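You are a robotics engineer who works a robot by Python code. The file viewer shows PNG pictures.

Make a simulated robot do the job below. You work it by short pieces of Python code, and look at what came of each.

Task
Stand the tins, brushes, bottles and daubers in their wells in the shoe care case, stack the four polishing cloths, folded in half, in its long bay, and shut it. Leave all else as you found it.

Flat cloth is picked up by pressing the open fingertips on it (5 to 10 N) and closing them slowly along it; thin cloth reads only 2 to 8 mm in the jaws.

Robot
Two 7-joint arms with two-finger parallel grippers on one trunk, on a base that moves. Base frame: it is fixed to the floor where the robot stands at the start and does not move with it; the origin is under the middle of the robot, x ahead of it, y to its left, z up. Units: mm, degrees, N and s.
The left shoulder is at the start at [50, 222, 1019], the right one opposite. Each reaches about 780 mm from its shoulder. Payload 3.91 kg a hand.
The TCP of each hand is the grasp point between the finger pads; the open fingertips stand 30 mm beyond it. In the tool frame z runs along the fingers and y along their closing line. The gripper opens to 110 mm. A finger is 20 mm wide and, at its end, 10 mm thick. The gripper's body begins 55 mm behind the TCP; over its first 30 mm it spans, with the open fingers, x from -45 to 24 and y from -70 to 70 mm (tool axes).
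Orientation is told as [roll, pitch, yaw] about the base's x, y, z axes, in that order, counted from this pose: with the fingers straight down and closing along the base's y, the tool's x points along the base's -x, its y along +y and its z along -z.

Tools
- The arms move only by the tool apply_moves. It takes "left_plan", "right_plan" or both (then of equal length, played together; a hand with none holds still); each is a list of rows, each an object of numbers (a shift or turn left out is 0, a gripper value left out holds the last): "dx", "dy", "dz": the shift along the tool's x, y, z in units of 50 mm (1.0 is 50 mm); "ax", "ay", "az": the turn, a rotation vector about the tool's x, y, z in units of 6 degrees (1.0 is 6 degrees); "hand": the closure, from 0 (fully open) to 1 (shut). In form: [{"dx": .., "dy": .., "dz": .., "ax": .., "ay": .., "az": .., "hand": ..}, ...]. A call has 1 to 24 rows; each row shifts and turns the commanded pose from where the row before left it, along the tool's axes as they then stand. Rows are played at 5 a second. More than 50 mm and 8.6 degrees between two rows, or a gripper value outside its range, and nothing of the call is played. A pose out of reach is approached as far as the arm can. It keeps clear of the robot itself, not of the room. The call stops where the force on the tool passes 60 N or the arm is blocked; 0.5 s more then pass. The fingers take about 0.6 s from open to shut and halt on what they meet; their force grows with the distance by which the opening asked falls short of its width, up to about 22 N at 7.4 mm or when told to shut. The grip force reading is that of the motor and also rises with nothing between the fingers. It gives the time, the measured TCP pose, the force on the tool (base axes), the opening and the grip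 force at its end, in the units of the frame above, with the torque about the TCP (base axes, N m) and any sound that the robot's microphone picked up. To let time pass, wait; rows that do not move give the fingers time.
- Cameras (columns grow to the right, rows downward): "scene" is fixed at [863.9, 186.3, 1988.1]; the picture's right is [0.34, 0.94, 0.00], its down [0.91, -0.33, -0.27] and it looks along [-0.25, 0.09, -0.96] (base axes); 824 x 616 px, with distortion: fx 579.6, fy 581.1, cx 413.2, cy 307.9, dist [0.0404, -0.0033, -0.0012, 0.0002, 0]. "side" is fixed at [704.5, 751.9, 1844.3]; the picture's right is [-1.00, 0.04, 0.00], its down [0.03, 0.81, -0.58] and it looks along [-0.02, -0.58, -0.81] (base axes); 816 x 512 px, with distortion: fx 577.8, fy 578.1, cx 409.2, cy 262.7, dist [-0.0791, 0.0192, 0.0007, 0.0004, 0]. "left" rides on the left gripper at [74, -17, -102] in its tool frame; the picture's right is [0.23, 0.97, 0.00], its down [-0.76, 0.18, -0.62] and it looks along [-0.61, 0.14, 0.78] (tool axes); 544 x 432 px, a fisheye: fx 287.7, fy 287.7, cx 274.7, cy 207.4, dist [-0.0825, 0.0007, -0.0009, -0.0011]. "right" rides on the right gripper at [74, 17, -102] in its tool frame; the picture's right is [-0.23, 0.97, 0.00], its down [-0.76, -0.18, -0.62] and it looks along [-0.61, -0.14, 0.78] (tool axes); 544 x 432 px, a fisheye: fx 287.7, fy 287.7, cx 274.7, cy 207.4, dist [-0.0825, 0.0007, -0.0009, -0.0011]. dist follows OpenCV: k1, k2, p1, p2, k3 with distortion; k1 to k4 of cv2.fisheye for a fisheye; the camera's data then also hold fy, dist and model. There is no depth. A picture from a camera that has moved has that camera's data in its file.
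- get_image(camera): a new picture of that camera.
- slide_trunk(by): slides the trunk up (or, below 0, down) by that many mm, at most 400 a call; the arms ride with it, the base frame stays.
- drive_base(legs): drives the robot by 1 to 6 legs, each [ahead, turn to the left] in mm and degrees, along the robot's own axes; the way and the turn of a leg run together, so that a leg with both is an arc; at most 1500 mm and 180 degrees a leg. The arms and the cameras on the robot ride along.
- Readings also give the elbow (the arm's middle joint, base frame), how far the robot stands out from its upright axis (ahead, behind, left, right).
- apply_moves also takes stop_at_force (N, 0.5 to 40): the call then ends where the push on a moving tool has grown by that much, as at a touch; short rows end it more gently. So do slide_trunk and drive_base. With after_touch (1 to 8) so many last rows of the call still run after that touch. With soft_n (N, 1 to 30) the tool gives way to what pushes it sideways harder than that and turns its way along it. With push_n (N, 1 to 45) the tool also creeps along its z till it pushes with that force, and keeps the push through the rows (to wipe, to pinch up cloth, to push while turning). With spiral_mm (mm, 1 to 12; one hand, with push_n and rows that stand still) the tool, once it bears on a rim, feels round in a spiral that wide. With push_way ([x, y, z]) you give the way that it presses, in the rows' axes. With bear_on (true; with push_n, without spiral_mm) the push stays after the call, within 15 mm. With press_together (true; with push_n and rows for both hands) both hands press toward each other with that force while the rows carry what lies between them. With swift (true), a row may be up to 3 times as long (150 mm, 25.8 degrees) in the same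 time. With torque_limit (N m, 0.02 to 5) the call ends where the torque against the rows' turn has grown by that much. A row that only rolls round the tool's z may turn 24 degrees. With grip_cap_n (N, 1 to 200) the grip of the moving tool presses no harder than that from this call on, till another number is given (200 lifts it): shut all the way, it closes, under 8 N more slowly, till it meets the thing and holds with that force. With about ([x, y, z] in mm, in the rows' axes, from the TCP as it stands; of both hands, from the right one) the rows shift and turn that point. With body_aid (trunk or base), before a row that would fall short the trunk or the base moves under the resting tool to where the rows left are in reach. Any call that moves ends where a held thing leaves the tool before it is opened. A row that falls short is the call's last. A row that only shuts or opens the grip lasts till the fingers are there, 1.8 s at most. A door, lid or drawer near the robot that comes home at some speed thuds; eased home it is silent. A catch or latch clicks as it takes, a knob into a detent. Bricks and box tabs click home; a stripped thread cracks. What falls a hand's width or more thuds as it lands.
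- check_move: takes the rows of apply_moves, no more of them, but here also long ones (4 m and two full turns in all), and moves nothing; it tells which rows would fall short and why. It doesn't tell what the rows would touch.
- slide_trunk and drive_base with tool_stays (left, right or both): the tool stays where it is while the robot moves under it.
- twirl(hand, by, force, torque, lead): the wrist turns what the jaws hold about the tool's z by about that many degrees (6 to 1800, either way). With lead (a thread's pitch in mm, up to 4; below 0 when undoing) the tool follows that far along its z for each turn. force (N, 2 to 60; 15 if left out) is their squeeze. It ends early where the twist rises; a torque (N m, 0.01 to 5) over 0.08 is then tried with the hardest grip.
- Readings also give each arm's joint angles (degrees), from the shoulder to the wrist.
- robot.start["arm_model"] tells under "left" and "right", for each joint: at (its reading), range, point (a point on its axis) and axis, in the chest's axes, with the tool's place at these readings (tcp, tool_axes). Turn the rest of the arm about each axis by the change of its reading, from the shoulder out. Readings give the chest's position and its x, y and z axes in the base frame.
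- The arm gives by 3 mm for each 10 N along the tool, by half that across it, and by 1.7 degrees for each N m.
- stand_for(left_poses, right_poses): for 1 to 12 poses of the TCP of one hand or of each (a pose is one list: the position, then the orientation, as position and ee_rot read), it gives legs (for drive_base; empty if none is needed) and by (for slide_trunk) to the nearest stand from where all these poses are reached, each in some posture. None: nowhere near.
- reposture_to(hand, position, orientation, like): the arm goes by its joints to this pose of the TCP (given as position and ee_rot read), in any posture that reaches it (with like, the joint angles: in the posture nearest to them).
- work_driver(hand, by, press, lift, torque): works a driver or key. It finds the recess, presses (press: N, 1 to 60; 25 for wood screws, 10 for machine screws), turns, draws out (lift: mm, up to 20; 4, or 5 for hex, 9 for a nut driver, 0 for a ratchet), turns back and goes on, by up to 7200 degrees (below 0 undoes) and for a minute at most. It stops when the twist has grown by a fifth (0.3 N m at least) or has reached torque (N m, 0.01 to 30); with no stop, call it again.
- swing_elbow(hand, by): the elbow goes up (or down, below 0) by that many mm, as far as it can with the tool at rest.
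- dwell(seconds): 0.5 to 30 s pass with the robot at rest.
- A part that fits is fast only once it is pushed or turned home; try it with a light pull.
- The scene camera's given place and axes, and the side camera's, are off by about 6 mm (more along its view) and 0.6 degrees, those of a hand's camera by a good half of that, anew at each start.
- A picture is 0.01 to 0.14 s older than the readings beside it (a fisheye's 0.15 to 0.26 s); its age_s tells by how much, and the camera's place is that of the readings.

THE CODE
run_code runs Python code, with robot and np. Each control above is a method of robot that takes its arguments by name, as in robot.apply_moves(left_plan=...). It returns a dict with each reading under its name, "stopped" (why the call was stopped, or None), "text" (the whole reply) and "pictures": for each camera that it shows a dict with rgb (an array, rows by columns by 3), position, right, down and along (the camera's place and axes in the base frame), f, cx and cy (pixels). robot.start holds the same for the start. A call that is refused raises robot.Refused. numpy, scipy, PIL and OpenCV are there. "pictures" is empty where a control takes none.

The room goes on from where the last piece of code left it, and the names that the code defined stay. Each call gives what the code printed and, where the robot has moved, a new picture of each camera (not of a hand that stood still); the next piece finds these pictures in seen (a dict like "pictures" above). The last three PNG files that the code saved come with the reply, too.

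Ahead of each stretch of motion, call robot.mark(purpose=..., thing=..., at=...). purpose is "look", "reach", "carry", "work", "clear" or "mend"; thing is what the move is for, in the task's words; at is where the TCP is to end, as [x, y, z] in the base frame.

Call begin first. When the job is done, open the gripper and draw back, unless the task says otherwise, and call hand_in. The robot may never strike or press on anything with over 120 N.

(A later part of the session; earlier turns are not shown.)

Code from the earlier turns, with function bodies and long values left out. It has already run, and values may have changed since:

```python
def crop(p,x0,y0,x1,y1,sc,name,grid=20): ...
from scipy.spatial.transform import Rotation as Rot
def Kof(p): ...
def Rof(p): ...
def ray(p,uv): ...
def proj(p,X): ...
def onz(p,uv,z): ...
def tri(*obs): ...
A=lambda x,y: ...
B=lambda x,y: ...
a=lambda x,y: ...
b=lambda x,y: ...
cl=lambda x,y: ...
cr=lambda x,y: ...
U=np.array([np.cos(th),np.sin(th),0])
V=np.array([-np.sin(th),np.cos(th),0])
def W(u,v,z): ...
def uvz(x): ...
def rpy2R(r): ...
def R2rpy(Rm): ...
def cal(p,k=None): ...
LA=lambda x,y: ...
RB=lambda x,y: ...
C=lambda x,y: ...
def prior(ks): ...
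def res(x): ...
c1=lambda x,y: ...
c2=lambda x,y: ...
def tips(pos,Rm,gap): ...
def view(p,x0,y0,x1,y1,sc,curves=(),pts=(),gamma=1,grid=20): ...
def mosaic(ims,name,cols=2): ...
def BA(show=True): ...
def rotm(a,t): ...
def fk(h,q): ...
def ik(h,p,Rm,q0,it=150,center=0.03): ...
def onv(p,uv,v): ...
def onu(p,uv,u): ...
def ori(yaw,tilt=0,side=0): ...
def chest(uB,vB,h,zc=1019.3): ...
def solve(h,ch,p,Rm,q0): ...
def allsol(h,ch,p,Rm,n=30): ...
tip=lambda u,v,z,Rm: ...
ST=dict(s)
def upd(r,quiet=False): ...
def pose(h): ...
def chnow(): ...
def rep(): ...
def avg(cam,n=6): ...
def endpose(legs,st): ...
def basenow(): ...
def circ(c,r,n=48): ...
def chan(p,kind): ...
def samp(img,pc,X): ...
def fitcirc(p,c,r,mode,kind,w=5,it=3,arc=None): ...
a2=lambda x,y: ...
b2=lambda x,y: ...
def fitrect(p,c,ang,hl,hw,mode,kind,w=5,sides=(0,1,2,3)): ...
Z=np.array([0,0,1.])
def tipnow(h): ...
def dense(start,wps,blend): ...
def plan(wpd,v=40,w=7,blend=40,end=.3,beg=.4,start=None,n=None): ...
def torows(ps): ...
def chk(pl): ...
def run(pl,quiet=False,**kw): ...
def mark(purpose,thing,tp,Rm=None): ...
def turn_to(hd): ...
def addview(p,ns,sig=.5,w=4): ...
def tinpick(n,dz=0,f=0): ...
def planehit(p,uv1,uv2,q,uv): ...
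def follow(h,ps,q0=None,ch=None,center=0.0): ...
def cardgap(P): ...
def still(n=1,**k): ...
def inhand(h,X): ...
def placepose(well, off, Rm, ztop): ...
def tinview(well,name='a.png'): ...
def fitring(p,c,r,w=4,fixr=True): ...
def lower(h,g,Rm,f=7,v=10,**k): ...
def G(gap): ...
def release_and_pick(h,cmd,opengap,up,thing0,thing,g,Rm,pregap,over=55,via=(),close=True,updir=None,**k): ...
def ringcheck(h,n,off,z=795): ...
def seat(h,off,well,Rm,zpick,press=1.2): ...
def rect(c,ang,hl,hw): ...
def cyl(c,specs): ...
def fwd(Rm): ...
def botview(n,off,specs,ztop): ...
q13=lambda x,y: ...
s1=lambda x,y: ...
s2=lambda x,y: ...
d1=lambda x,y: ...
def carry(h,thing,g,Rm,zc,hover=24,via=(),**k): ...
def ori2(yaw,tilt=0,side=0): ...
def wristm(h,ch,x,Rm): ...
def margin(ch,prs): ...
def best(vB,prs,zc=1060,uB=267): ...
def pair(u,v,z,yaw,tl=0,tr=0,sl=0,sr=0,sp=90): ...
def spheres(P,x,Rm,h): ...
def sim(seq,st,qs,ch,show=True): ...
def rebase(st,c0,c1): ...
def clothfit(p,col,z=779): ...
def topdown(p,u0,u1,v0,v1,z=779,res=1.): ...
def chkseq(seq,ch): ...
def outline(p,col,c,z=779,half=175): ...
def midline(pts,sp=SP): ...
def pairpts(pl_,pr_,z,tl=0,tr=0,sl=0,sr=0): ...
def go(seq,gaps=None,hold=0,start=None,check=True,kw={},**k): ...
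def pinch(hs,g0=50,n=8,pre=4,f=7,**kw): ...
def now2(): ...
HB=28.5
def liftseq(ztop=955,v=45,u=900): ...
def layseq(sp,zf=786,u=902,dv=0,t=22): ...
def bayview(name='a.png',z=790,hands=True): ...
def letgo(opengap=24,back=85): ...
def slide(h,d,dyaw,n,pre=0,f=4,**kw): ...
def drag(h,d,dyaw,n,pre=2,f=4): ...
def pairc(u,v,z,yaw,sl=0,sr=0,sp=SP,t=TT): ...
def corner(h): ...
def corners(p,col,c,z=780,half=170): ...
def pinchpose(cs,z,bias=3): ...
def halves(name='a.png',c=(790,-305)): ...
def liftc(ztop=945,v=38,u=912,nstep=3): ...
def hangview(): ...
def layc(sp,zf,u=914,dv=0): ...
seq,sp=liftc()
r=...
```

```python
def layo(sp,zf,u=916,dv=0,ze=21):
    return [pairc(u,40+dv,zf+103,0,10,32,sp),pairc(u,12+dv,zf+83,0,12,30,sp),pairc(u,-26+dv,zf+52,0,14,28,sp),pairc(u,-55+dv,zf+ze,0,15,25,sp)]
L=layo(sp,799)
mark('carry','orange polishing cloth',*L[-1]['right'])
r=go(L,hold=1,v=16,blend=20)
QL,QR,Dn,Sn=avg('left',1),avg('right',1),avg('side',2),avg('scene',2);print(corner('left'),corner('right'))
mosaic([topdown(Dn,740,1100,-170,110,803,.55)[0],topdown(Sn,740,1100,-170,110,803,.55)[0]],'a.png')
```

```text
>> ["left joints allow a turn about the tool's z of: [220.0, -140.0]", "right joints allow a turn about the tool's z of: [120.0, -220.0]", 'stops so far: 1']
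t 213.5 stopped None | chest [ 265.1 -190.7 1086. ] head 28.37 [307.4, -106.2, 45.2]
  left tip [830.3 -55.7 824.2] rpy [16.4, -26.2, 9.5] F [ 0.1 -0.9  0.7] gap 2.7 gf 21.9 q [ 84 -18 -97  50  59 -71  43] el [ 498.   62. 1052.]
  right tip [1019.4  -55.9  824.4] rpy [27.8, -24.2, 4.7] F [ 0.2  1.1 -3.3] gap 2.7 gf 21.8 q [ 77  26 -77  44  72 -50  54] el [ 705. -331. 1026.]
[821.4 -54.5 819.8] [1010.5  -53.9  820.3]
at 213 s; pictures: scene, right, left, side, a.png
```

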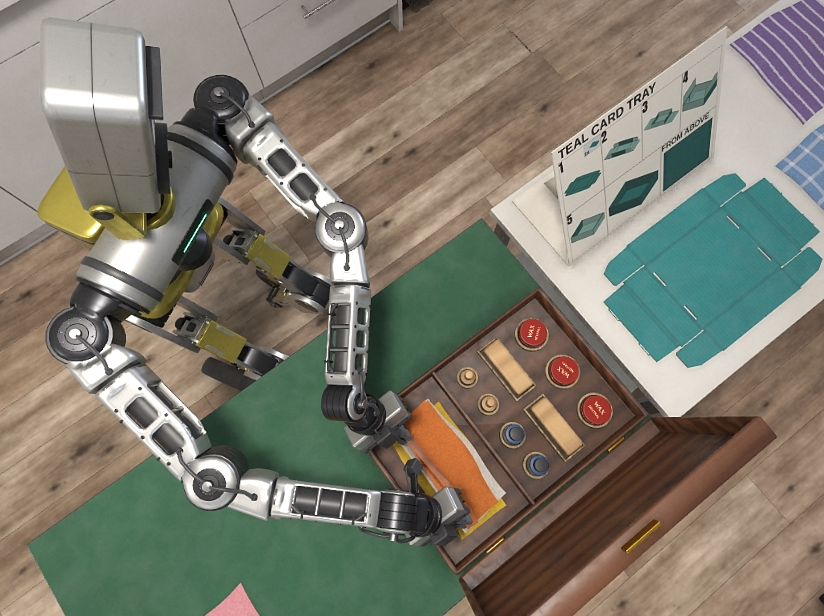

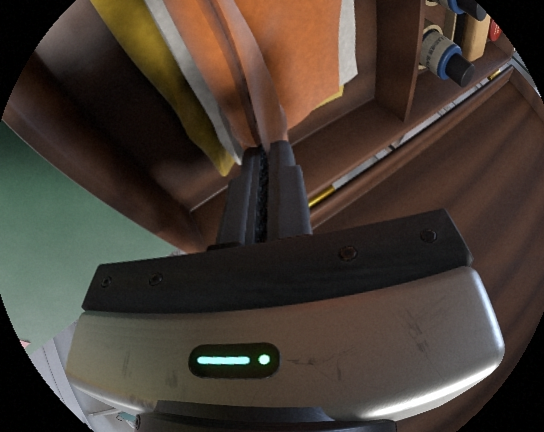

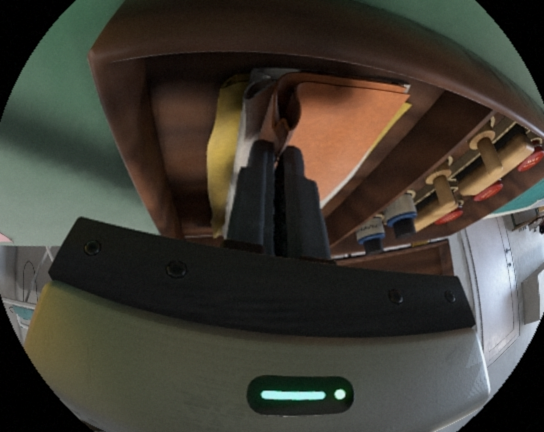

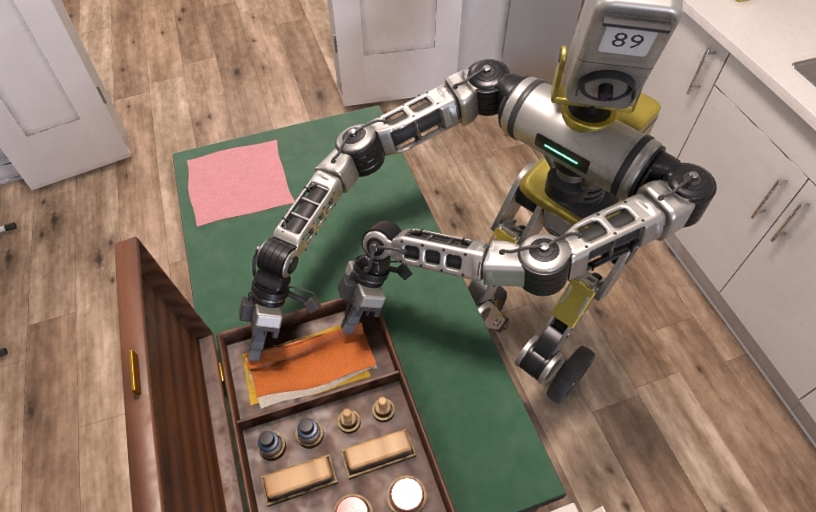

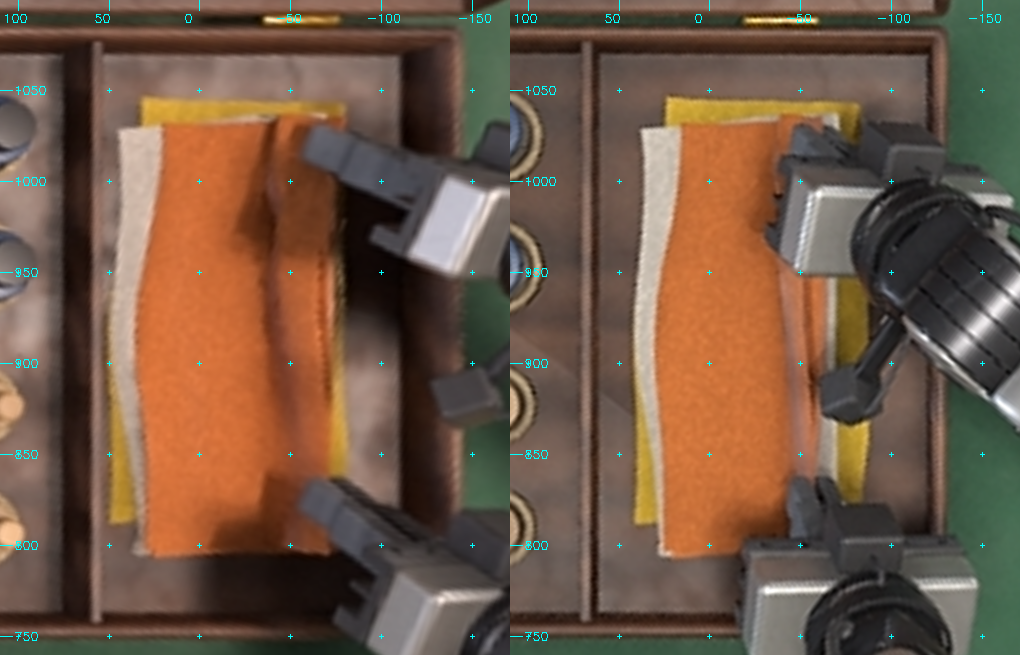

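```python
zc=chnow()[0][2]
st0=now2();qs0={h:np.array(ST[h+'_joint angles'],float) for h in st0}
for uc in(760,790):
  for HP in(-15,-20,-25):
    ch=chest(265,-190.7,HP,zc)
    pre=rebase(pairc(uc,-582,872,-90),ch,chnow())
    print('u',uc,'HP',HP);st,qs=sim([pre],st0,qs0,chnow())
    st=rebase(st,chnow(),ch)
    sim([pairc(uc,-582,785,-90),pairc(uc,-582,905,-90)],st,qs,ch)
    print(chkseq([pairc(uc,-582,872,-90),pairc(uc,-582,782,-90)],ch))
print('drag')
x,Rm=st0['right']
sim([{'right':(x-80*Rm[:,2],Rm)},{'right':(W(900,-400,880),ori2(0,10,0))},{'right':(W(876,-582,785),ori2(0))},{'right':(W(686,-582,785),ori2(0))},{'right':(W(686,-582,830),ori2(0))}],st0,qs0,chnow());
cs=corners(Dn,'pink' if False else (235,150,160),(971,-582)) if False else None
```

```text
u 760 HP -15
l [835. -73. 877.] [ 84 -12 -79  41  88 -69 -25] e0 el[ 493.   94. 1059.] r [ 965. -211.  877.] [ 87  32 -87  58  61 -95 100] e0 el[ 713. -361. 1074.] gap 34
l [ 760. -496.  790.] [ 75 -14 -81  34  86 -61 -31] e0 el[ 612. -150. 1017.] r [ 760. -686.  790.] [ 79  30 -89  54  58 -86 103] e0 el[ 477. -612. 1035.] gap 47
l [ 760. -496.  910.] [ 87 -12 -77  40  89 -72 -25] e0 el[ 627. -141. 1077.] r [ 760. -686.  910.] [ 91  32 -87  58  62 -98  98] e0 el[ 474. -622. 1090.] gap 47
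every row is in reach
u 760 HP -20
l [822. -23. 877.] [ 84  -2 -80  52  87 -68 -19] e0 el[ 477.  143. 1057.] r [ 964. -150.  877.] [ 88  22 -88  48  61 -93  96] e0 el[ 708. -308. 1076.] gap 37
l [ 760. -496.  790.] [ 75  -4 -83  47  84 -60 -23] e0 el[ 645. -133. 1014.] r [ 760. -686.  790.] [ 80  19 -90  43  58 -84  98] e0 el[ 475. -587. 1034.] gap 47
l [ 760. -496.  910.] [ 87  -2 -79  52  89 -71 -18] e0 el[ 657. -128. 1074.] r [ 760. -686.  910.] [ 91  22 -87  48  62 -96  95] e0 el[ 472. -599. 1092.] gap 47
every row is in reach
u 760 HP -25
l [805.  24. 877.] [ 84   7 -81  61  87 -67 -13] e0 el[ 455.  186. 1057.] r [958. -89. 877.] [ 88  10 -88  35  61 -89  90] e0 el[ 690. -249. 1077.] gap 39
l [ 760. -496.  790.] [ 76   6 -85  57  83 -59 -17] e0 el[ 671. -123. 1014.] r [ 760. -686.  790.] [ 80   6 -90  27  59 -80  91] e0 el[ 478. -547. 1034.] gap 47
l [ 760. -496.  910.] [ 87   7 -80  61  88 -71 -13] e0 el[ 681. -120. 1073.] r [ 760. -686.  910.] [ 91  10 -88  35  62 -92  89] e0 el[ 472. -566. 1093.] gap 47
every row is in reach
u 790 HP -15
l [856. -52. 877.] [ 88 -19 -86  21 101 -68 -39] e1 el[ 500.   57. 1076.] r [ 987. -190.  877.] [ 88  23 -88  43  61 -91  94] e0 el[ 709. -317. 1076.] gap 34
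l [ 790. -496.  790.] [ 79 -19 -90  20 101 -59 -42] e7 el[ 601. -171. 1032.] r [ 790. -686.  790.] [ 80  20 -89  36  59 -82  95] e0 el[ 506. -573. 1034.] gap 47
l [ 790. -496.  910.] [ 92 -19 -90  21 107 -70 -38] e7 el[ 606. -172. 1096.] r [ 790. -686.  910.] [ 91  23 -87  43  61 -94  92] e0 el[ 502. -587. 1092.] gap 47
left hand would fall short: row 2 (row 2: joint 2 at its end (1 is at the shoulder); short by 31.0 mm and 0.0 degrees; the last pose is in reach with the trunk moved by -50.0 mm; with body_aid the robot looks for a place from which the rows are in reach)
u 790 HP -20
l [842.  -1. 877.] [ 84  -6 -78  39  89 -69 -28] e0 el[ 485.  124. 1061.] r [ 984. -127.  877.] [ 88  10 -88  26  61 -88  87] e0 el[ 690. -249. 1077.] gap 37
l [ 790. -496.  790.] [ 76  -9 -80  32  87 -61 -34] e0 el[ 632. -156. 1019.] r [ 790. -686.  790.] [ 80   1 -89   8  60 -75  83] e1 el[ 517. -503. 1035.] gap 47
l [ 790. -496.  910.] [ 88  -6 -77  39  90 -72 -27] e0 el[ 647. -147. 1078.] r [ 790. -686.  910.] [ 92   0 -87   6  61 -87  77] e5 el[ 522. -499. 1096.] gap 47
every row is in reach
u 790 HP -25
l [823.  49. 877.] [ 84   5 -80  51  89 -68 -21] e0 el[ 462.  174. 1058.] r [976. -65. 877.] [ 88   0 -88  16  61 -84  83] e28 el[ 666. -202. 1078.] gap 39
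l [ 790. -496.  790.] [ 76   3 -82  46  86 -60 -25] e0 el[ 665. -138. 1015.] r [ 790. -686.  790.] [ 80   0 -91  16  60 -75  87] e16 el[ 491. -518. 1035.] gap 47
l [ 790. -496.  910.] [ 87   5 -79  51  90 -71 -20] e0 el[ 676. -132. 1075.] r [ 790. -686.  910.] [ 92   0 -90  16  63 -86  81] e16 el[ 495. -519. 1095.] gap 47
right hand would fall short: row 1, 2 (row 1: the arm is stretched; short by 10.0 mm and 6.0 degrees; no clear posture reaches the last pose from here; it does with the base 100.0 mm ahead and 0.0 to the left and the trunk moved by -150.0; with body_aid the robot looks for a place from which the rows are in reach)
drag
r [983. -86. 889.] [ 81  39 -77  68  69 -59  66] e0 el[ 709. -399. 1052.] gap 1000000000
r [ 900. -400.  880.] [ 83  76 -80  88  82 -86  40] e0 el[ 629. -570. 1079.] gap 1000000000
r [ 876. -582.  785.] [ 72  84 -86  64  95 -76   8] e0 el[ 596. -599. 1072.] gap 1000000000
r [ 686. -582.  785.] [ 67 119 -94 113  91 -63  21] e0 el[ 439. -656. 1135.] gap 1000000000
r [ 686. -582.  830.] [ 68 123 -87 114  95 -71  20] e0 el[ 422. -655. 1141.] gap 1000000000
at 213 s; pictures: scene, side
```

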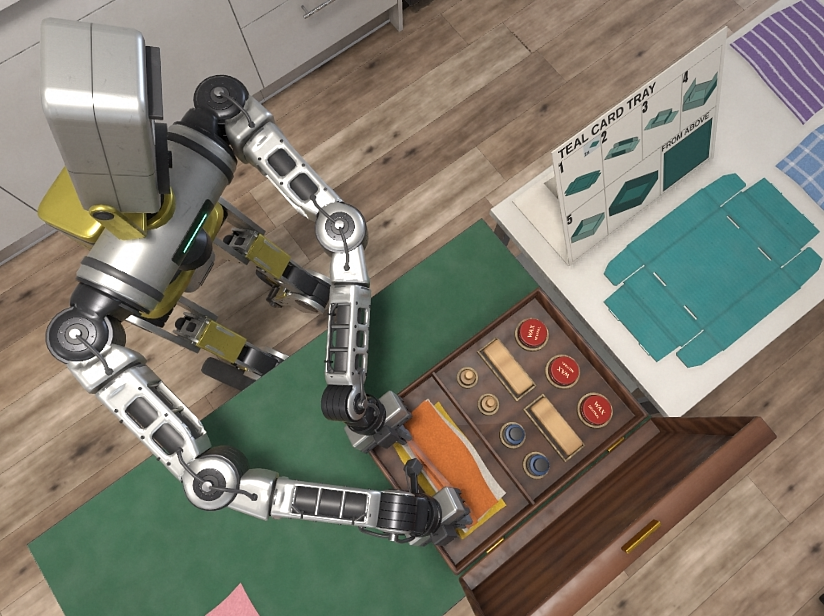

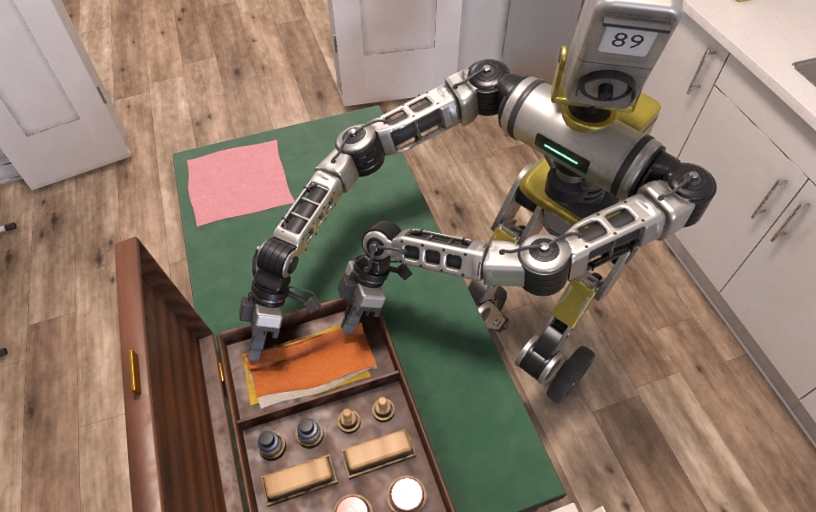

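```python
csP=corners(Dn,'pink',(971,-582));print(csP)
HP=-15;ch=chest(265,-190.7,HP,zc)
ret={h:(x-45*Rm[:,2]-4*V,Rm) for h,(x,Rm) in st0.items()}
tg={'left':(W(735,-345,885),ori2(-80,27,0)),'right':(W(866,-567,872),ori2(0,24))}
pre=rebase(tg,ch,chnow())
st,qs=sim([ret,pre],st0,qs0,chnow());st=rebase(st,chnow(),ch)
Lw=tg['left']
sq=[{'left':Lw,'right':(W(880,-567,787),ori2(0,24))},{'left':Lw,'right':(W(665,-532,787),ori2(0,24))},{'left':Lw,'right':(W(675,-560,830),ori2(-15,24))},pairc(752,-547,840,-90),pairc(752,-547,785,-90),pairc(752,-547,905,-90)]
sim(sq,st,qs,ch);print(chkseq([tg]+sq,ch))
```

```text
[[1087.8 -469.5]
 [ 854.8 -462.8]
 [1085.6 -693.6]
 [ 854.8 -691.2]]
l [810. -70. 863.] [ 88 -15 -94  60  60 -78  47] e0 el[ 498.   76. 1074.] r [999. -77. 861.] [ 79  35 -78  60  70 -55  62] e0 el[ 709. -377. 1040.] gap 46
l [713.  20. 885.] [ 85  24 -84  93  83 -67   4] e0 el[ 401.  251. 1062.] r [960. -52. 872.] [ 85  27 -82  53  78 -69  12] e0 el[ 711. -335. 1065.] gap 46
l [ 735. -345.  885.] [ 85  24 -84  93  83 -67   4] e0 el[ 667.   37. 1062.] r [ 880. -567.  787.] [ 77  20 -82  40  78 -59   6] e0 el[ 504. -572. 1026.] gap 172
l [ 735. -345.  885.] [ 85  24 -84  93  83 -67   4] e0 el[ 667.   37. 1062.] r [ 665. -532.  787.] [ 73  60 -88 114  60 -63  45] e0 el[ 345. -699. 1037.] gap 125
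l [ 735. -345.  885.] [ 85  24 -84  93  83 -67   4] e0 el[ 667.   37. 1062.] r [ 675. -560.  830.] [ 77  60 -85 113  62 -73  57] e0 el[ 350. -699. 1050.] gap 140
l [ 752. -461.  845.] [ 81  -2 -84  57  88 -65 -19] e0 el[ 647.  -92. 1043.] r [ 752. -651.  845.] [ 81  32 -83  65  56 -97 106] e0 el[ 472. -620. 1047.] gap 46
l [ 752. -461.  790.] [ 76  -3 -86  53  86 -60 -22] e0 el[ 640.  -97. 1015.] r [ 752. -651.  790.] [ 76  30 -84  62  54 -91 108] e0 el[ 473. -613. 1023.] gap 47
l [ 752. -461.  910.] [ 88  -1 -81  57  91 -71 -18] e0 el[ 650.  -92. 1076.] r [ 752. -651.  910.] [  87   32  -81   66   58 -104  104] e0 el[ 474. -622. 1077.] gap 47
every row is in reach
at 213 s; pictures: scene, side
```

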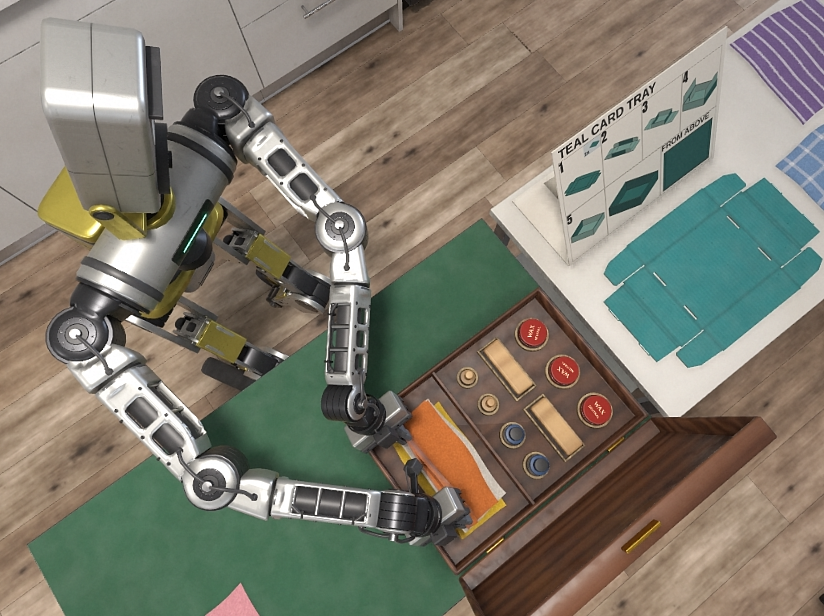

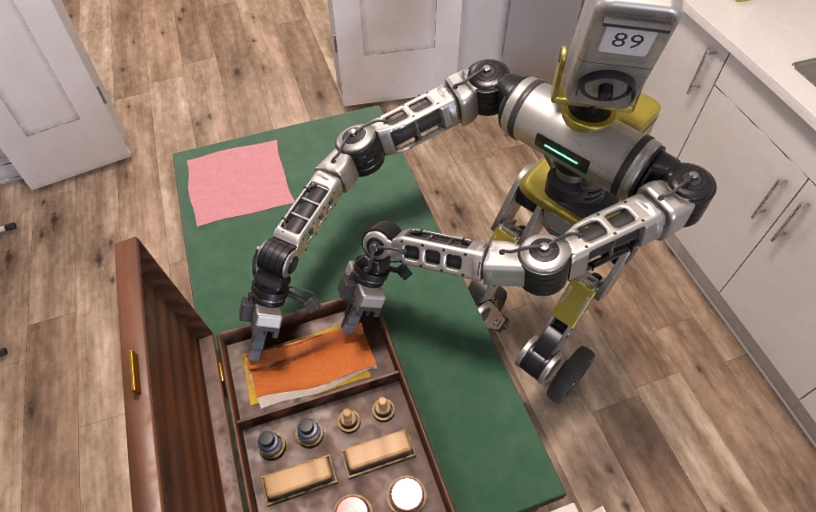

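```python
Lf=pairc(916,-62,817,0,16,26,sp)
r=go([Lf],v=10)
r=letgo(28,70)
Dn,Sn=bayview(z=805)
```

```text
>> ["left joints allow a turn about the tool's z of: [220.0, -140.0]", "right joints allow a turn about the tool's z of: [120.0, -220.0]", 'stops so far: 1']
t 214.5 stopped None | chest [ 265.1 -190.7 1086. ] head 28.37 [307.4, -106.2, 45.2]
  left tip [830.1 -63.8 821.4] rpy [17.9, -25.8, 9.3] F [ 0.3 -0.4  0. ] gap 2.7 gf 21.7 q [ 83 -20 -97  47  58 -72  43] el [ 499.   49. 1051.]
  right tip [1019.5  -64.5  820.9] rpy [28.3, -24.4, 4.4] F [ 0.4  0.7 -3. ] gap 2.7 gf 21.4 q [ 76  28 -77  46  72 -49  54] el [ 706. -342. 1023.]
  >> ['left_mean force: [0.53, -0.26, -0.03]', 'right_mean force: [-0.29, 0.55, -3.59]', "left joints allow a turn about the tool's z of: [220.0, -140.0]", "right joints allow a turn about the tool's z of: [120.0, -220.0]", 'stops so far: 1']
  >> ["left joints allow a turn about the tool's z of: [220.0, -140.0]", "right joints allow a turn about the tool's z of: [110.0, -240.0]", 'stops so far: 1']
t 216.7 stopped None | chest [ 265.2 -190.6 1084.8] head 28.37 [307.4, -106.2, 45.2]
  left tip [798.6 -80.8 881.5] rpy [18.1, -25.5, 9.1] F [ 0.5 -0.8 -2.2] gap 27.7 gf 0.0 q [ 90 -16 -93  62  60 -82  49] el [ 498.   70. 1082.]
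  right tip [987.  -90.6 877.1] rpy [28.3, -24.4, 4.4] F [-0.1  1.3 -3.6] gap 27.7 gf 0.1 q [ 80  40 -79  68  70 -56  65] el [ 708. -403. 1049.]
at 217 s; pictures: scene, right, left, side, a.png
```

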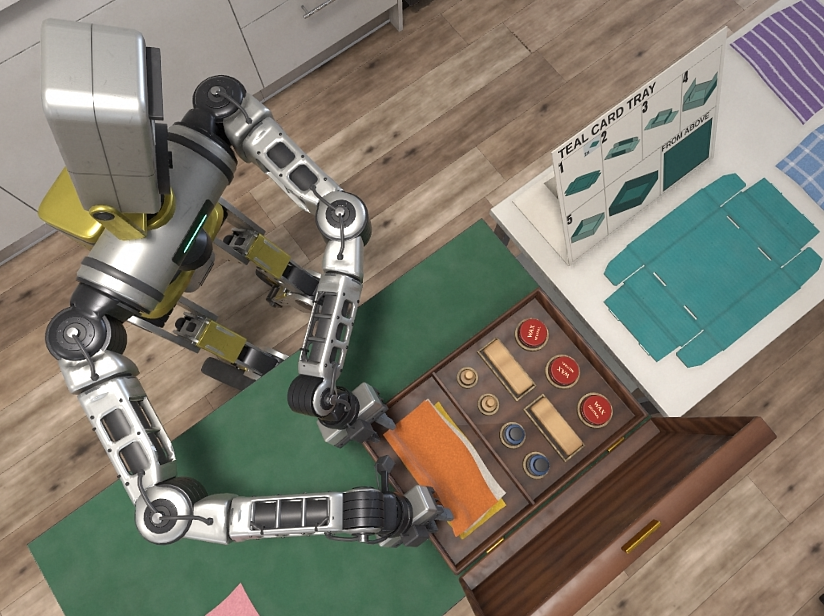

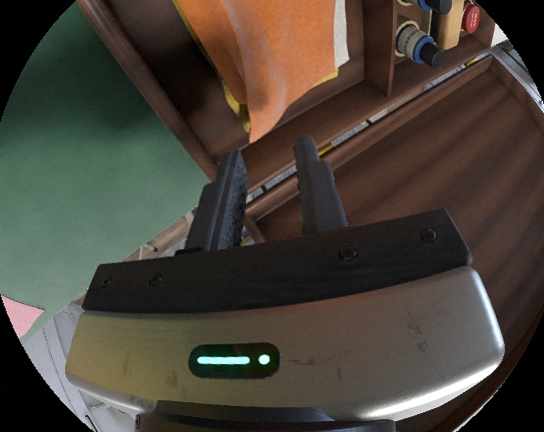

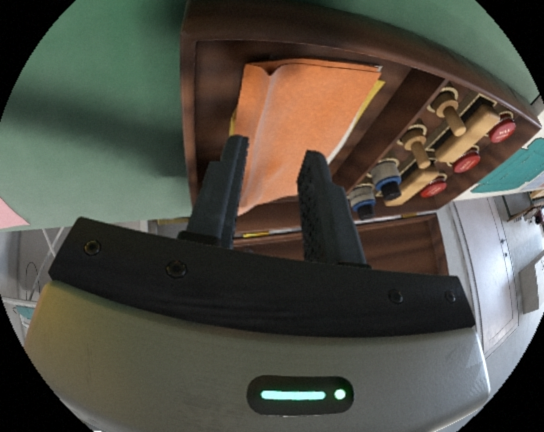

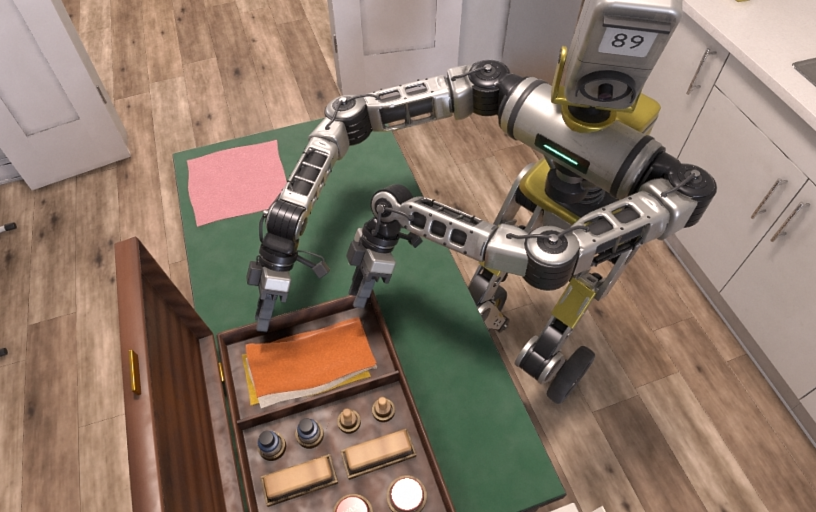

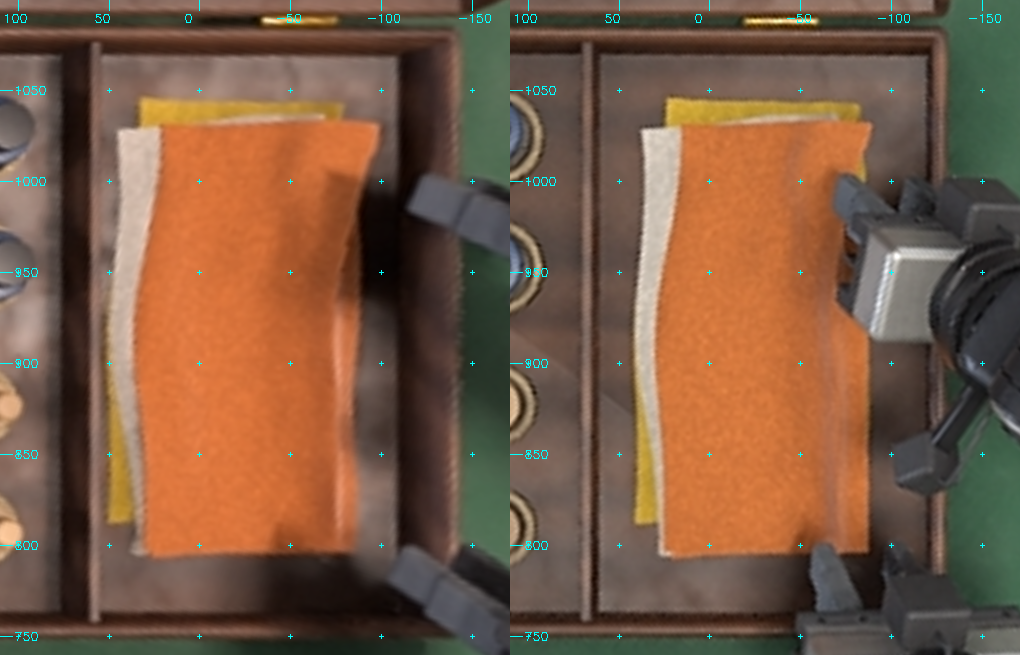

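```python
QL,QR=avg('left',4),avg('right',4)
mosaic([view(QL,220,40,400,220,5,gamma=.8),view(QR,160,0,360,180,5,gamma=.8)],'a.png')
```

```text
at 217 s; pictures: a.png
```

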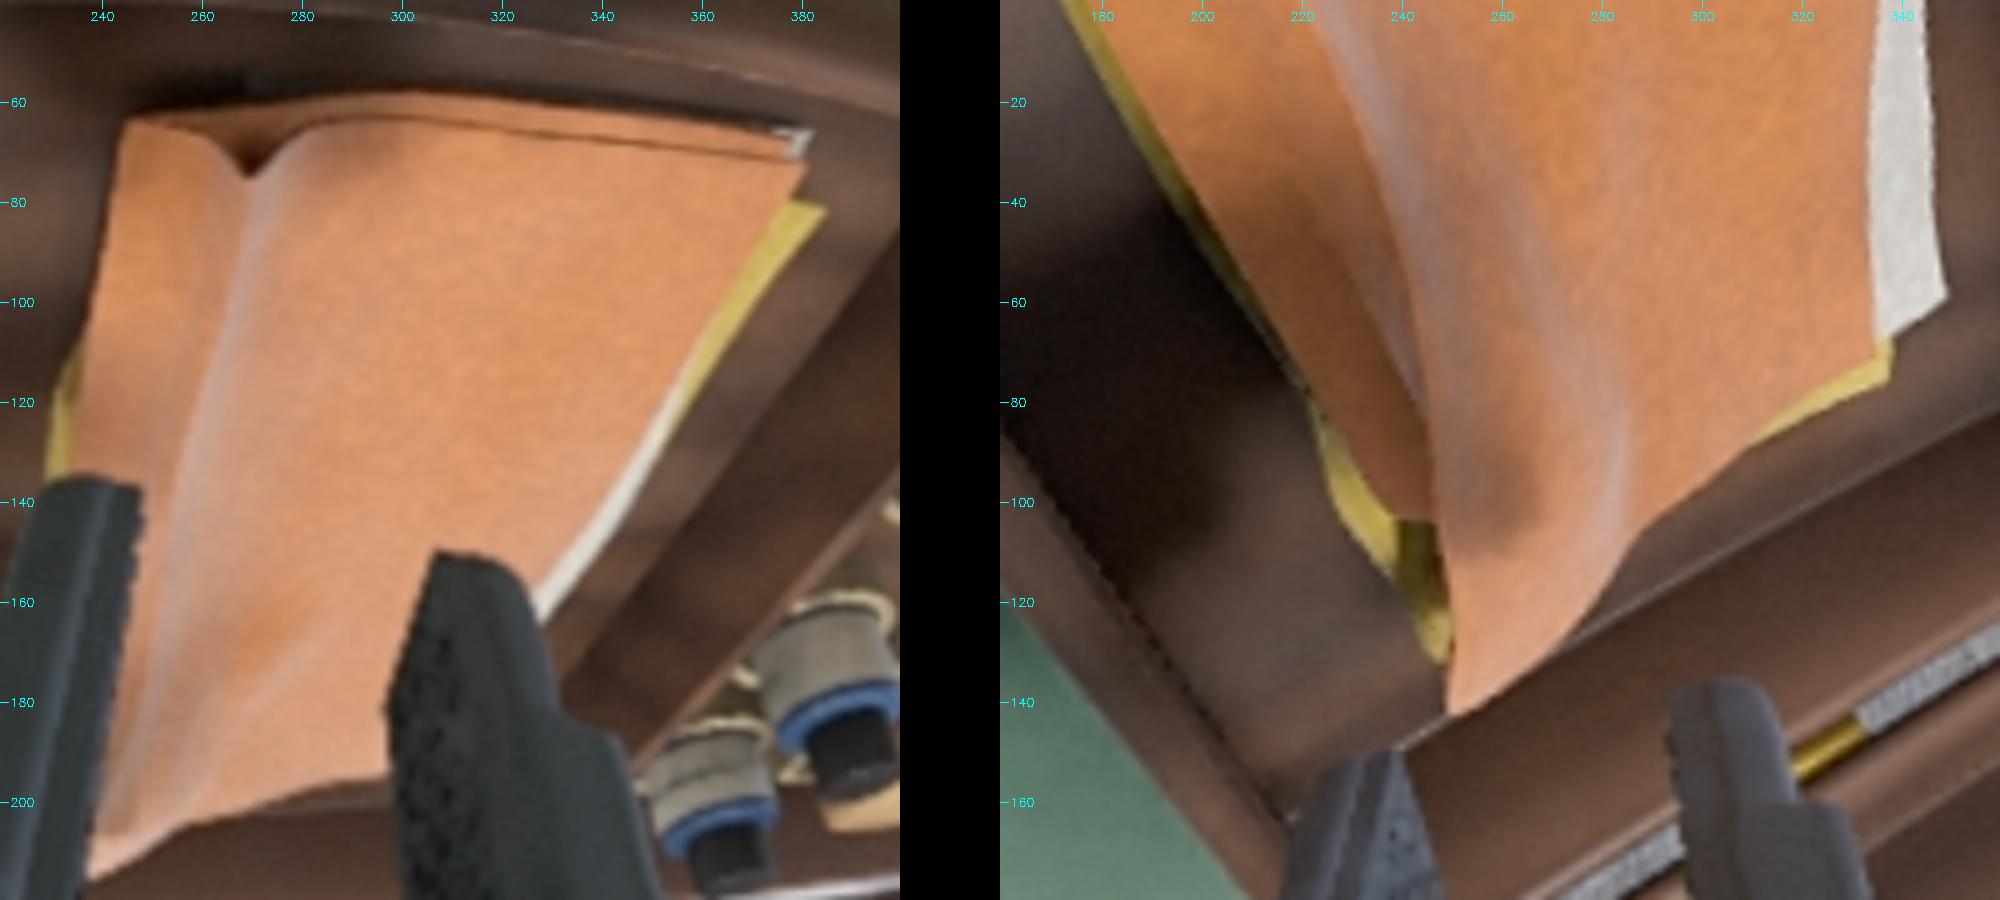

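```python
cl,cr,cd,csn=cal(QL),cal(QR),cal(Dn),cal(Sn)
def tp(p,u,v,z): return tuple(proj(p,W(u,v,z))[0])
for nm,obs in {'far lobe':[(cl,(236.5,215.5)),(cr,(249.5,142.5)),(cd,tp(cd,1032,-99,805)),(csn,tp(csn,1032,-89,805))],
 'near ridge':[(cl,(269.5,75)),(csn,tp(csn,796,-72,805)),(cd,tp(cd,795,-76,805))],
 'near fold':[(cl,(245,63.5)),(csn,tp(csn,796,-88,805)),(cd,tp(cd,795,-87,805))],
 'near free':[(cl,(381,72)),(cd,tp(cd,794,27,805))],
 'far free':[(cr,(335,68)),(csn,tp(csn,1030,16,805)),(cd,tp(cd,1030,21,805))],
 'white far':[(cr,(349,59)),(csn,tp(csn,1029,37,805)),(cd,tp(cd,1029,44,805))]}.items():
    X,e=tri(*obs);print(nm,uvz(X),e)
print('lower lobe',[uvz(onu(cr,(236,103),u_)) for u_ in(1020,1030)])
```

```text
far lobe [1028.5  -84.   824.3] [array([-9.1,  2.7]), array([ 5. , -3.5]), array([0.8, 1.4]), array([ 1.6, -2.2])]
near ridge [796.7 -71.4 815.4] [array([ 0.6, -1.2]), array([ 0.3, -0.2]), array([-0.5, -0.4])]
near fold [795.6 -87.3 805.3] [array([-0.5, -0.3]), array([ 0.2, -0.4]), array([-0.3, -0.1])]
near free [793.6  24.3 799.5] [array([ 0.2, -0.1]), array([-0.1, -0. ])]
far free [1030.9   17.1  796.8] [array([-0.4,  0.5]), array([ 0.1, -0.2]), array([ 0.1, -0. ])]
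white far [1030.6   38.4  793.3] [array([-0.1, -0.2]), array([ 0.1, -0.1]), array([-0.1, -0.1])]
lower lobe [array([1020. ,  -78.4,  786.7]), array([1030. ,  -76.4,  775.7])]
at 217 s; pictures: none, as the robot has not moved
```

```python
HP=-15;zc=chnow()[0][2];ch=chest(265.1,-190.7,HP,zc);GP=42
Rd=ori2(0,24);D0=W(879,-570,785)-10*Rd[:,0]
mark('reach','pink polishing cloth',D0,Rd)
tg={'left':(W(735,-345,890),ori2(-80,27,0)),'right':(W(872,-570,880),Rd)}
pre=rebase(tg,ch,chnow())
pl=plan({'left':[pre['left']+(GP,)],'right':[pre['right']+(100,)]},v=34,w=8);print(chk(pl))
r=run(pl,True)
r=turn_to(HP)
QR,Dn=avg('right',2),avg('side',2)
mosaic([topdown(p,800,1130,-745,-415,780,.7)[0] for p in(QR,Dn)],'a.png',2)
```

```text
every row is in reach
  >> ["left joints allow a turn about the tool's z of: [170.0, -170.0]", "right joints allow a turn about the tool's z of: [160.0, -180.0]", 'stops so far: 1']
t 221.5 stopped None | chest [ 265.2 -190.8 1085.5] head -14.72 [313.5, -110.1, 2.2]
  left tip [ 735.6 -343.   889.7] rpy [0.2, -27.2, -63.0] F [-0.3 -1.2  1.2] gap 41.7 gf 0.0 q [ 84  24 -82  93  83 -68   4] el [ 666.   39. 1059.]
  right tip [ 874.1 -567.8  879.3] rpy [0.0, -24.1, 17.5] F [ 1.  -0.2 -4. ] gap 99.8 gf 0.0 q [ 86  25 -81  50  79 -69   9] el [ 497. -594. 1068.]
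at 222 s; pictures: scene, right, left, side, a.png
```

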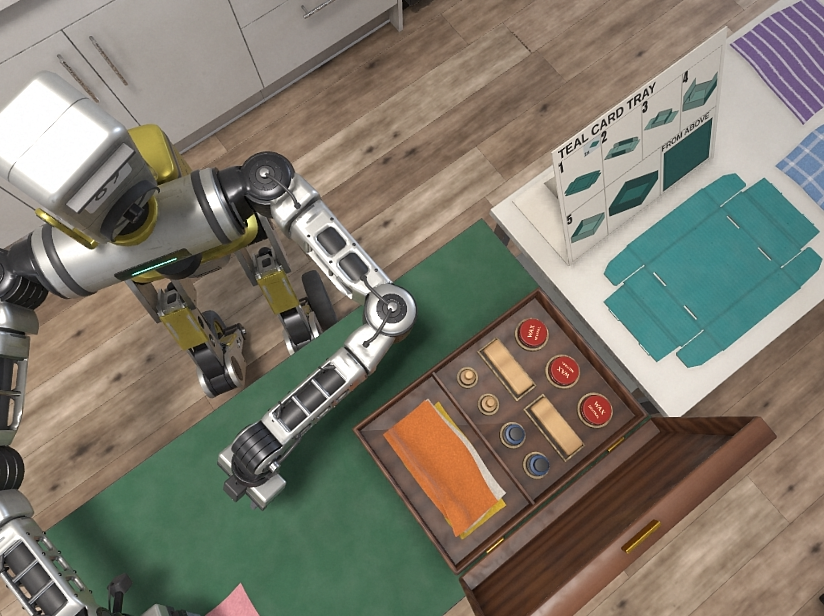

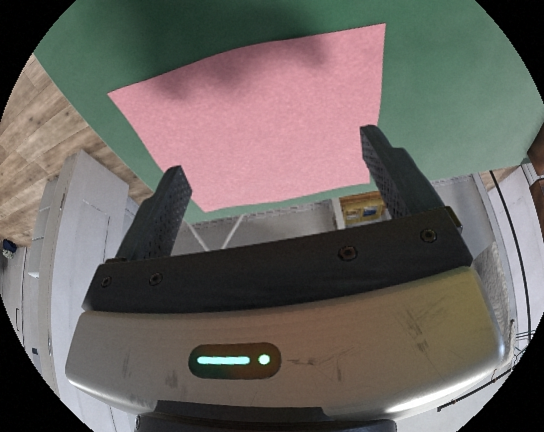

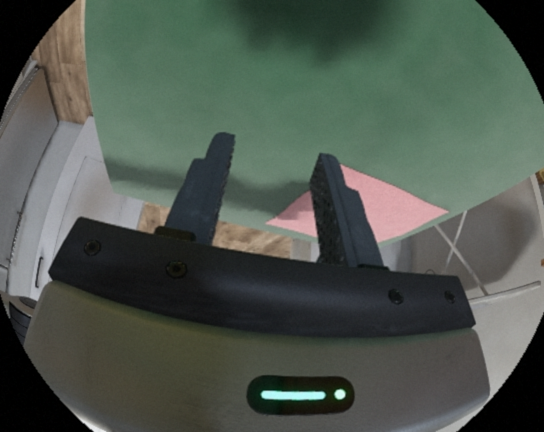

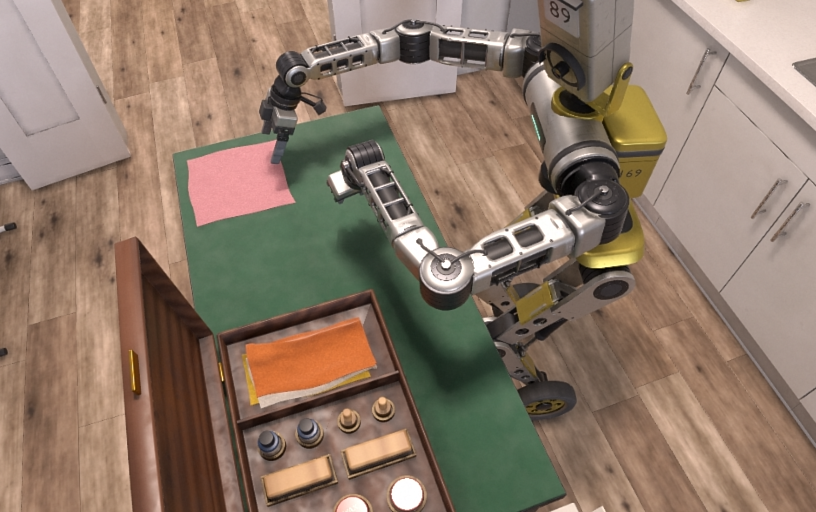

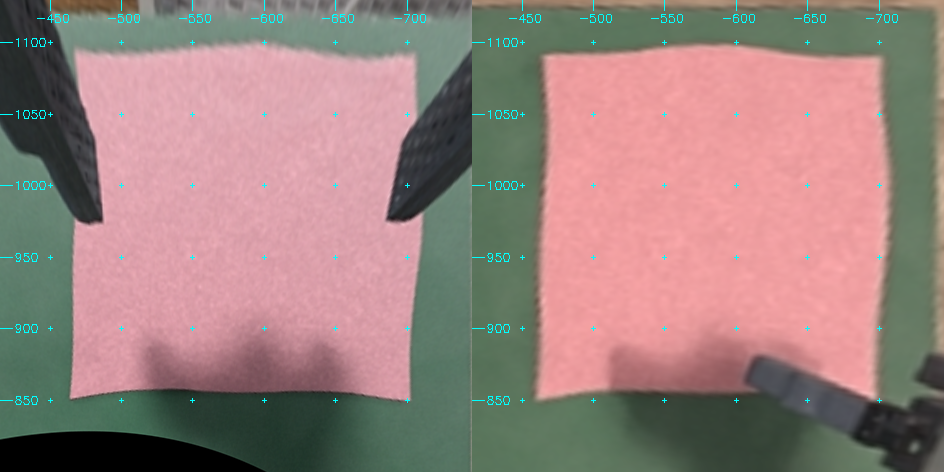

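```python
def drag2(h,d,dyaw,n,pre=2,f=4,**kw):
    x,Rm=tipnow(h);tt=np.linspace(0,1,n+1);tt=.5*tt+.5*(1-np.cos(np.pi*tt))/2
    ps=[(x+d*t,Rot.from_euler('z',dyaw*t,degrees=True).as_matrix()@Rm) for t in tt]
    pl={h:still(pre)+torows(ps)};c_=chk(pl)
    if 'short' in c_: print(c_);return
    return run(pl,push_n=f,push_way=[float(t) for t in Rm.T@(-Z)],**kw)
D0=W(879,-574,784.5)-10*Rd[:,0];dv_=-218*U+36*V
r=go([{'right':(D0,Rd)}],v=30)
mark('work','pink polishing cloth',D0+dv_,Rd)
r=drag2('right',dv_,0,14,pre=2,f=4.5)
QL,QR,Dn,Sn=avg('left',1),avg('right',1),avg('side',2),avg('scene',2)
c=(755,-547);print(corner('right'))
mosaic([topdown(p,c[0]-160,c[0]+160,c[1]-160,c[1]+160,780,.7)[0] for p in(QL,QR,Dn,Sn)],'a.png',2)
```

```text
>> ["right joints allow a turn about the tool's z of: [170.0, -170.0]", 'stops so far: 1']
t 223.0 stopped None | chest [ 265.2 -190.7 1085.5] head -14.74 [313.5, -110.1, 2.2]
  left tip [ 735.5 -343.3  889.8] rpy [0.2, -27.2, -63.0] F [-0.2 -1.   1.2] gap 41.7 gf 0.1 q [ 84  24 -82  93  83 -68   4] el [ 666.   39. 1059.]
  right tip [ 887.2 -573.9  788.6] rpy [0.0, -24.0, 17.0] F [-0.5 -1.1 -1.2] gap 99.8 gf 0.0 q [ 77  18 -80  35  77 -60   2] el [ 511. -561. 1026.]
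  >> ["right joints allow a turn about the tool's z of: [200.0, -220.0]", 'stops so far: 1']
t 226.7 stopped None | chest [ 265.2 -190.5 1085.5] head -14.74 [313.5, -110.1, 2.2]
  left tip [ 735.5 -343.   889.8] rpy [0.2, -27.2, -63.0] F [-0.4 -1.1  1.1] gap 41.7 gf 0.0 q [ 84  24 -82  93  83 -68   4] el [ 666.   39. 1059.]
  right tip [ 672.4 -537.9  785.7] rpy [0.1, -24.8, 16.9] F [ 4.7 -1.1  3.9] gap 99.8 gf 0.1 q [ 66  60 -81 112  58 -64  42] el [ 342. -697. 1022.]
[ 663.4 -537.9  781.5]
at 227 s; pictures: scene, right, side, a.png
```

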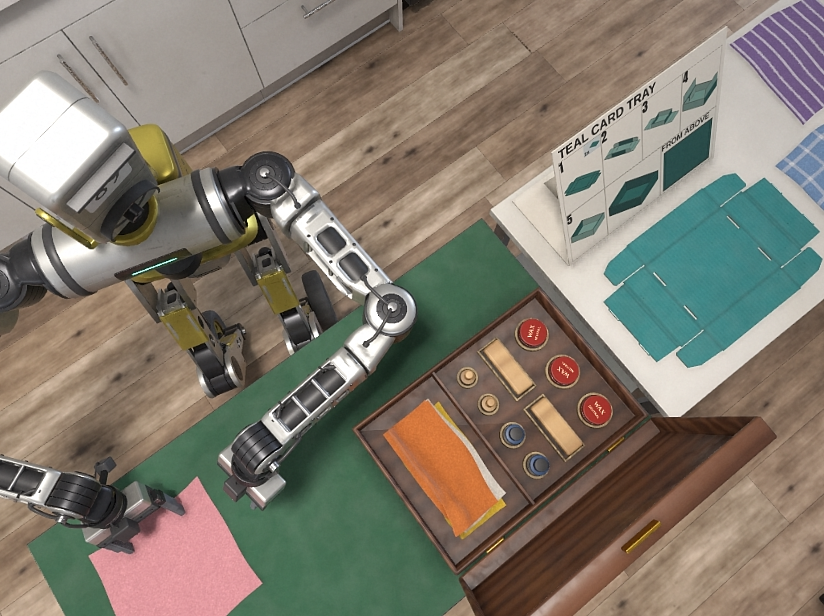

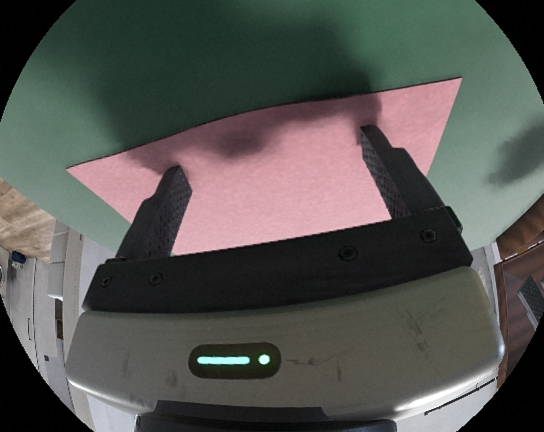

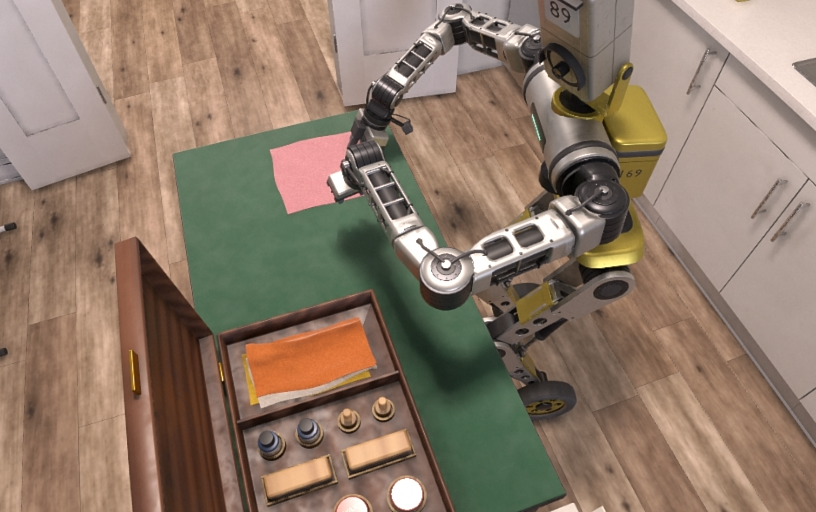

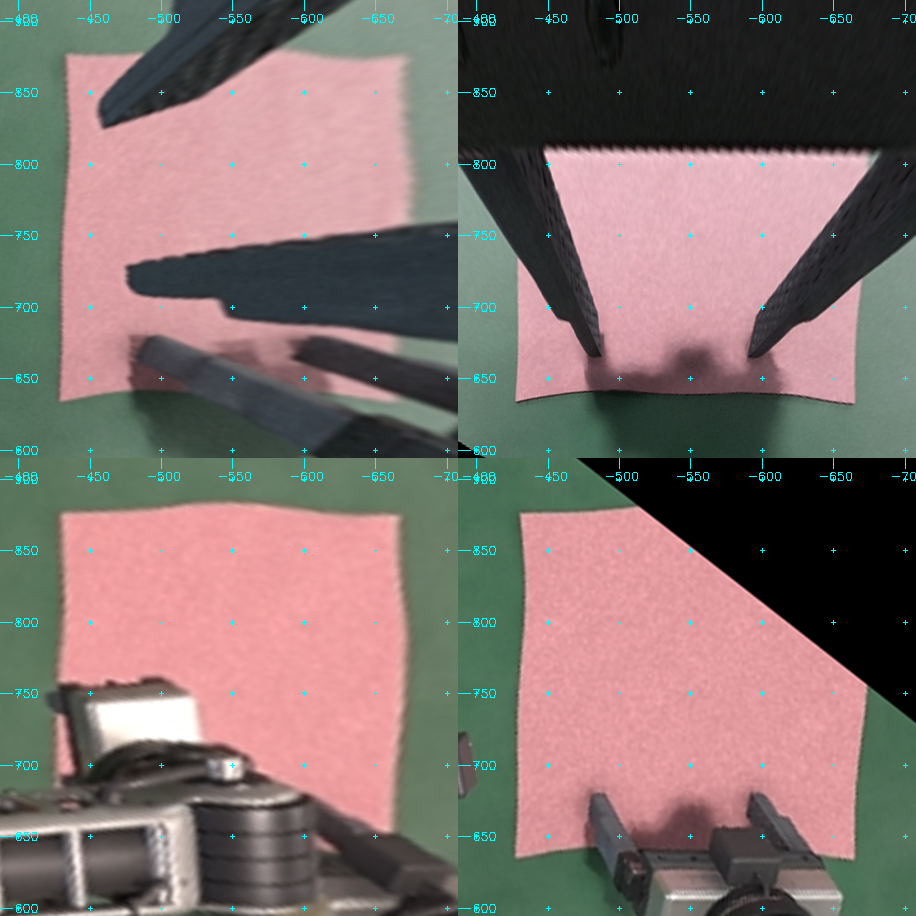

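```python
PW=pairc(756,-551.5,785.5,-90.7);PA=pairc(756,-551.5,826,-90.7)
xl,Rl=tipnow('left');xr,Rr=tipnow('right')
w1={'left':(xl+(PA['left'][0]-xl)*.05,Rl),'right':(xr+28*Z-3*V,ori2(-2,24))}
pl=plan({'left':[w1['left']+(GP,),PA['left']+(GP,),PW['left']+(GP,)],'right':[w1['right']+(100,),PA['right']+(GP,),PW['right']+(GP,)]},v=28,w=8,blend=22)
# let the right fingers close only once they are off the cloth
print(len(pl['right']),[ (uvz(p[0]).round().tolist(),round(r_.get('hand',-1),2)) for p,r_ in zip(pl['right_ps'][1:],pl['right'])])
c_=chk(pl);print(c_)
st0=now2();qs0={h:np.array(ST[h+'_joint angles'],float) for h in st0}
sim([w1,PA,PW],st0,qs0,chnow());
```

```text
15 [([673.0, -541.0, 801.0], 0.09), ([679.0, -550.0, 813.0], 0.62), ([686.0, -560.0, 817.0], 0.62), ([693.0, -570.0, 818.0], 0.62), ([700.0, -580.0, 819.0], 0.62), ([708.0, -590.0, 821.0], 0.62), ([715.0, -600.0, 822.0], 0.62), ([722.0, -610.0, 824.0], 0.62), ([729.0, -620.0, 825.0], 0.62), ([736.0, -630.0, 827.0], 0.62), ([744.0, -640.0, 828.0], 0.62), ([750.0, -649.0, 826.0], 0.62), ([755.0, -655.0, 812.0], 0.62), ([755.0, -655.0, 798.0], 0.62), ([755.0, -655.0, 790.0], 0.62)]
every row is in reach
l [ 737. -349.  887.] [ 84  23 -83  92  83 -68   4] e0 el[ 666.   33. 1058.] r [ 672. -541.  814.] [ 70  60 -79 114  62 -69  43] e0 el[ 344. -698. 1032.] gap 140
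l [ 757. -465.  831.] [ 79  -4 -83  52  87 -64 -23] e0 el[ 641. -102. 1033.] r [ 755. -655.  831.] [ 76  31 -76  63  50 -98 104] e0 el[ 473. -615. 1027.] gap 44
l [ 757. -465.  790.] [ 75  -5 -84  49  86 -61 -26] e0 el[ 635. -106. 1013.] r [ 755. -655.  790.] [ 73  30 -77  60  49 -94 105] e0 el[ 473. -609. 1010.] gap 47
at 227 s; pictures: scene, side
```

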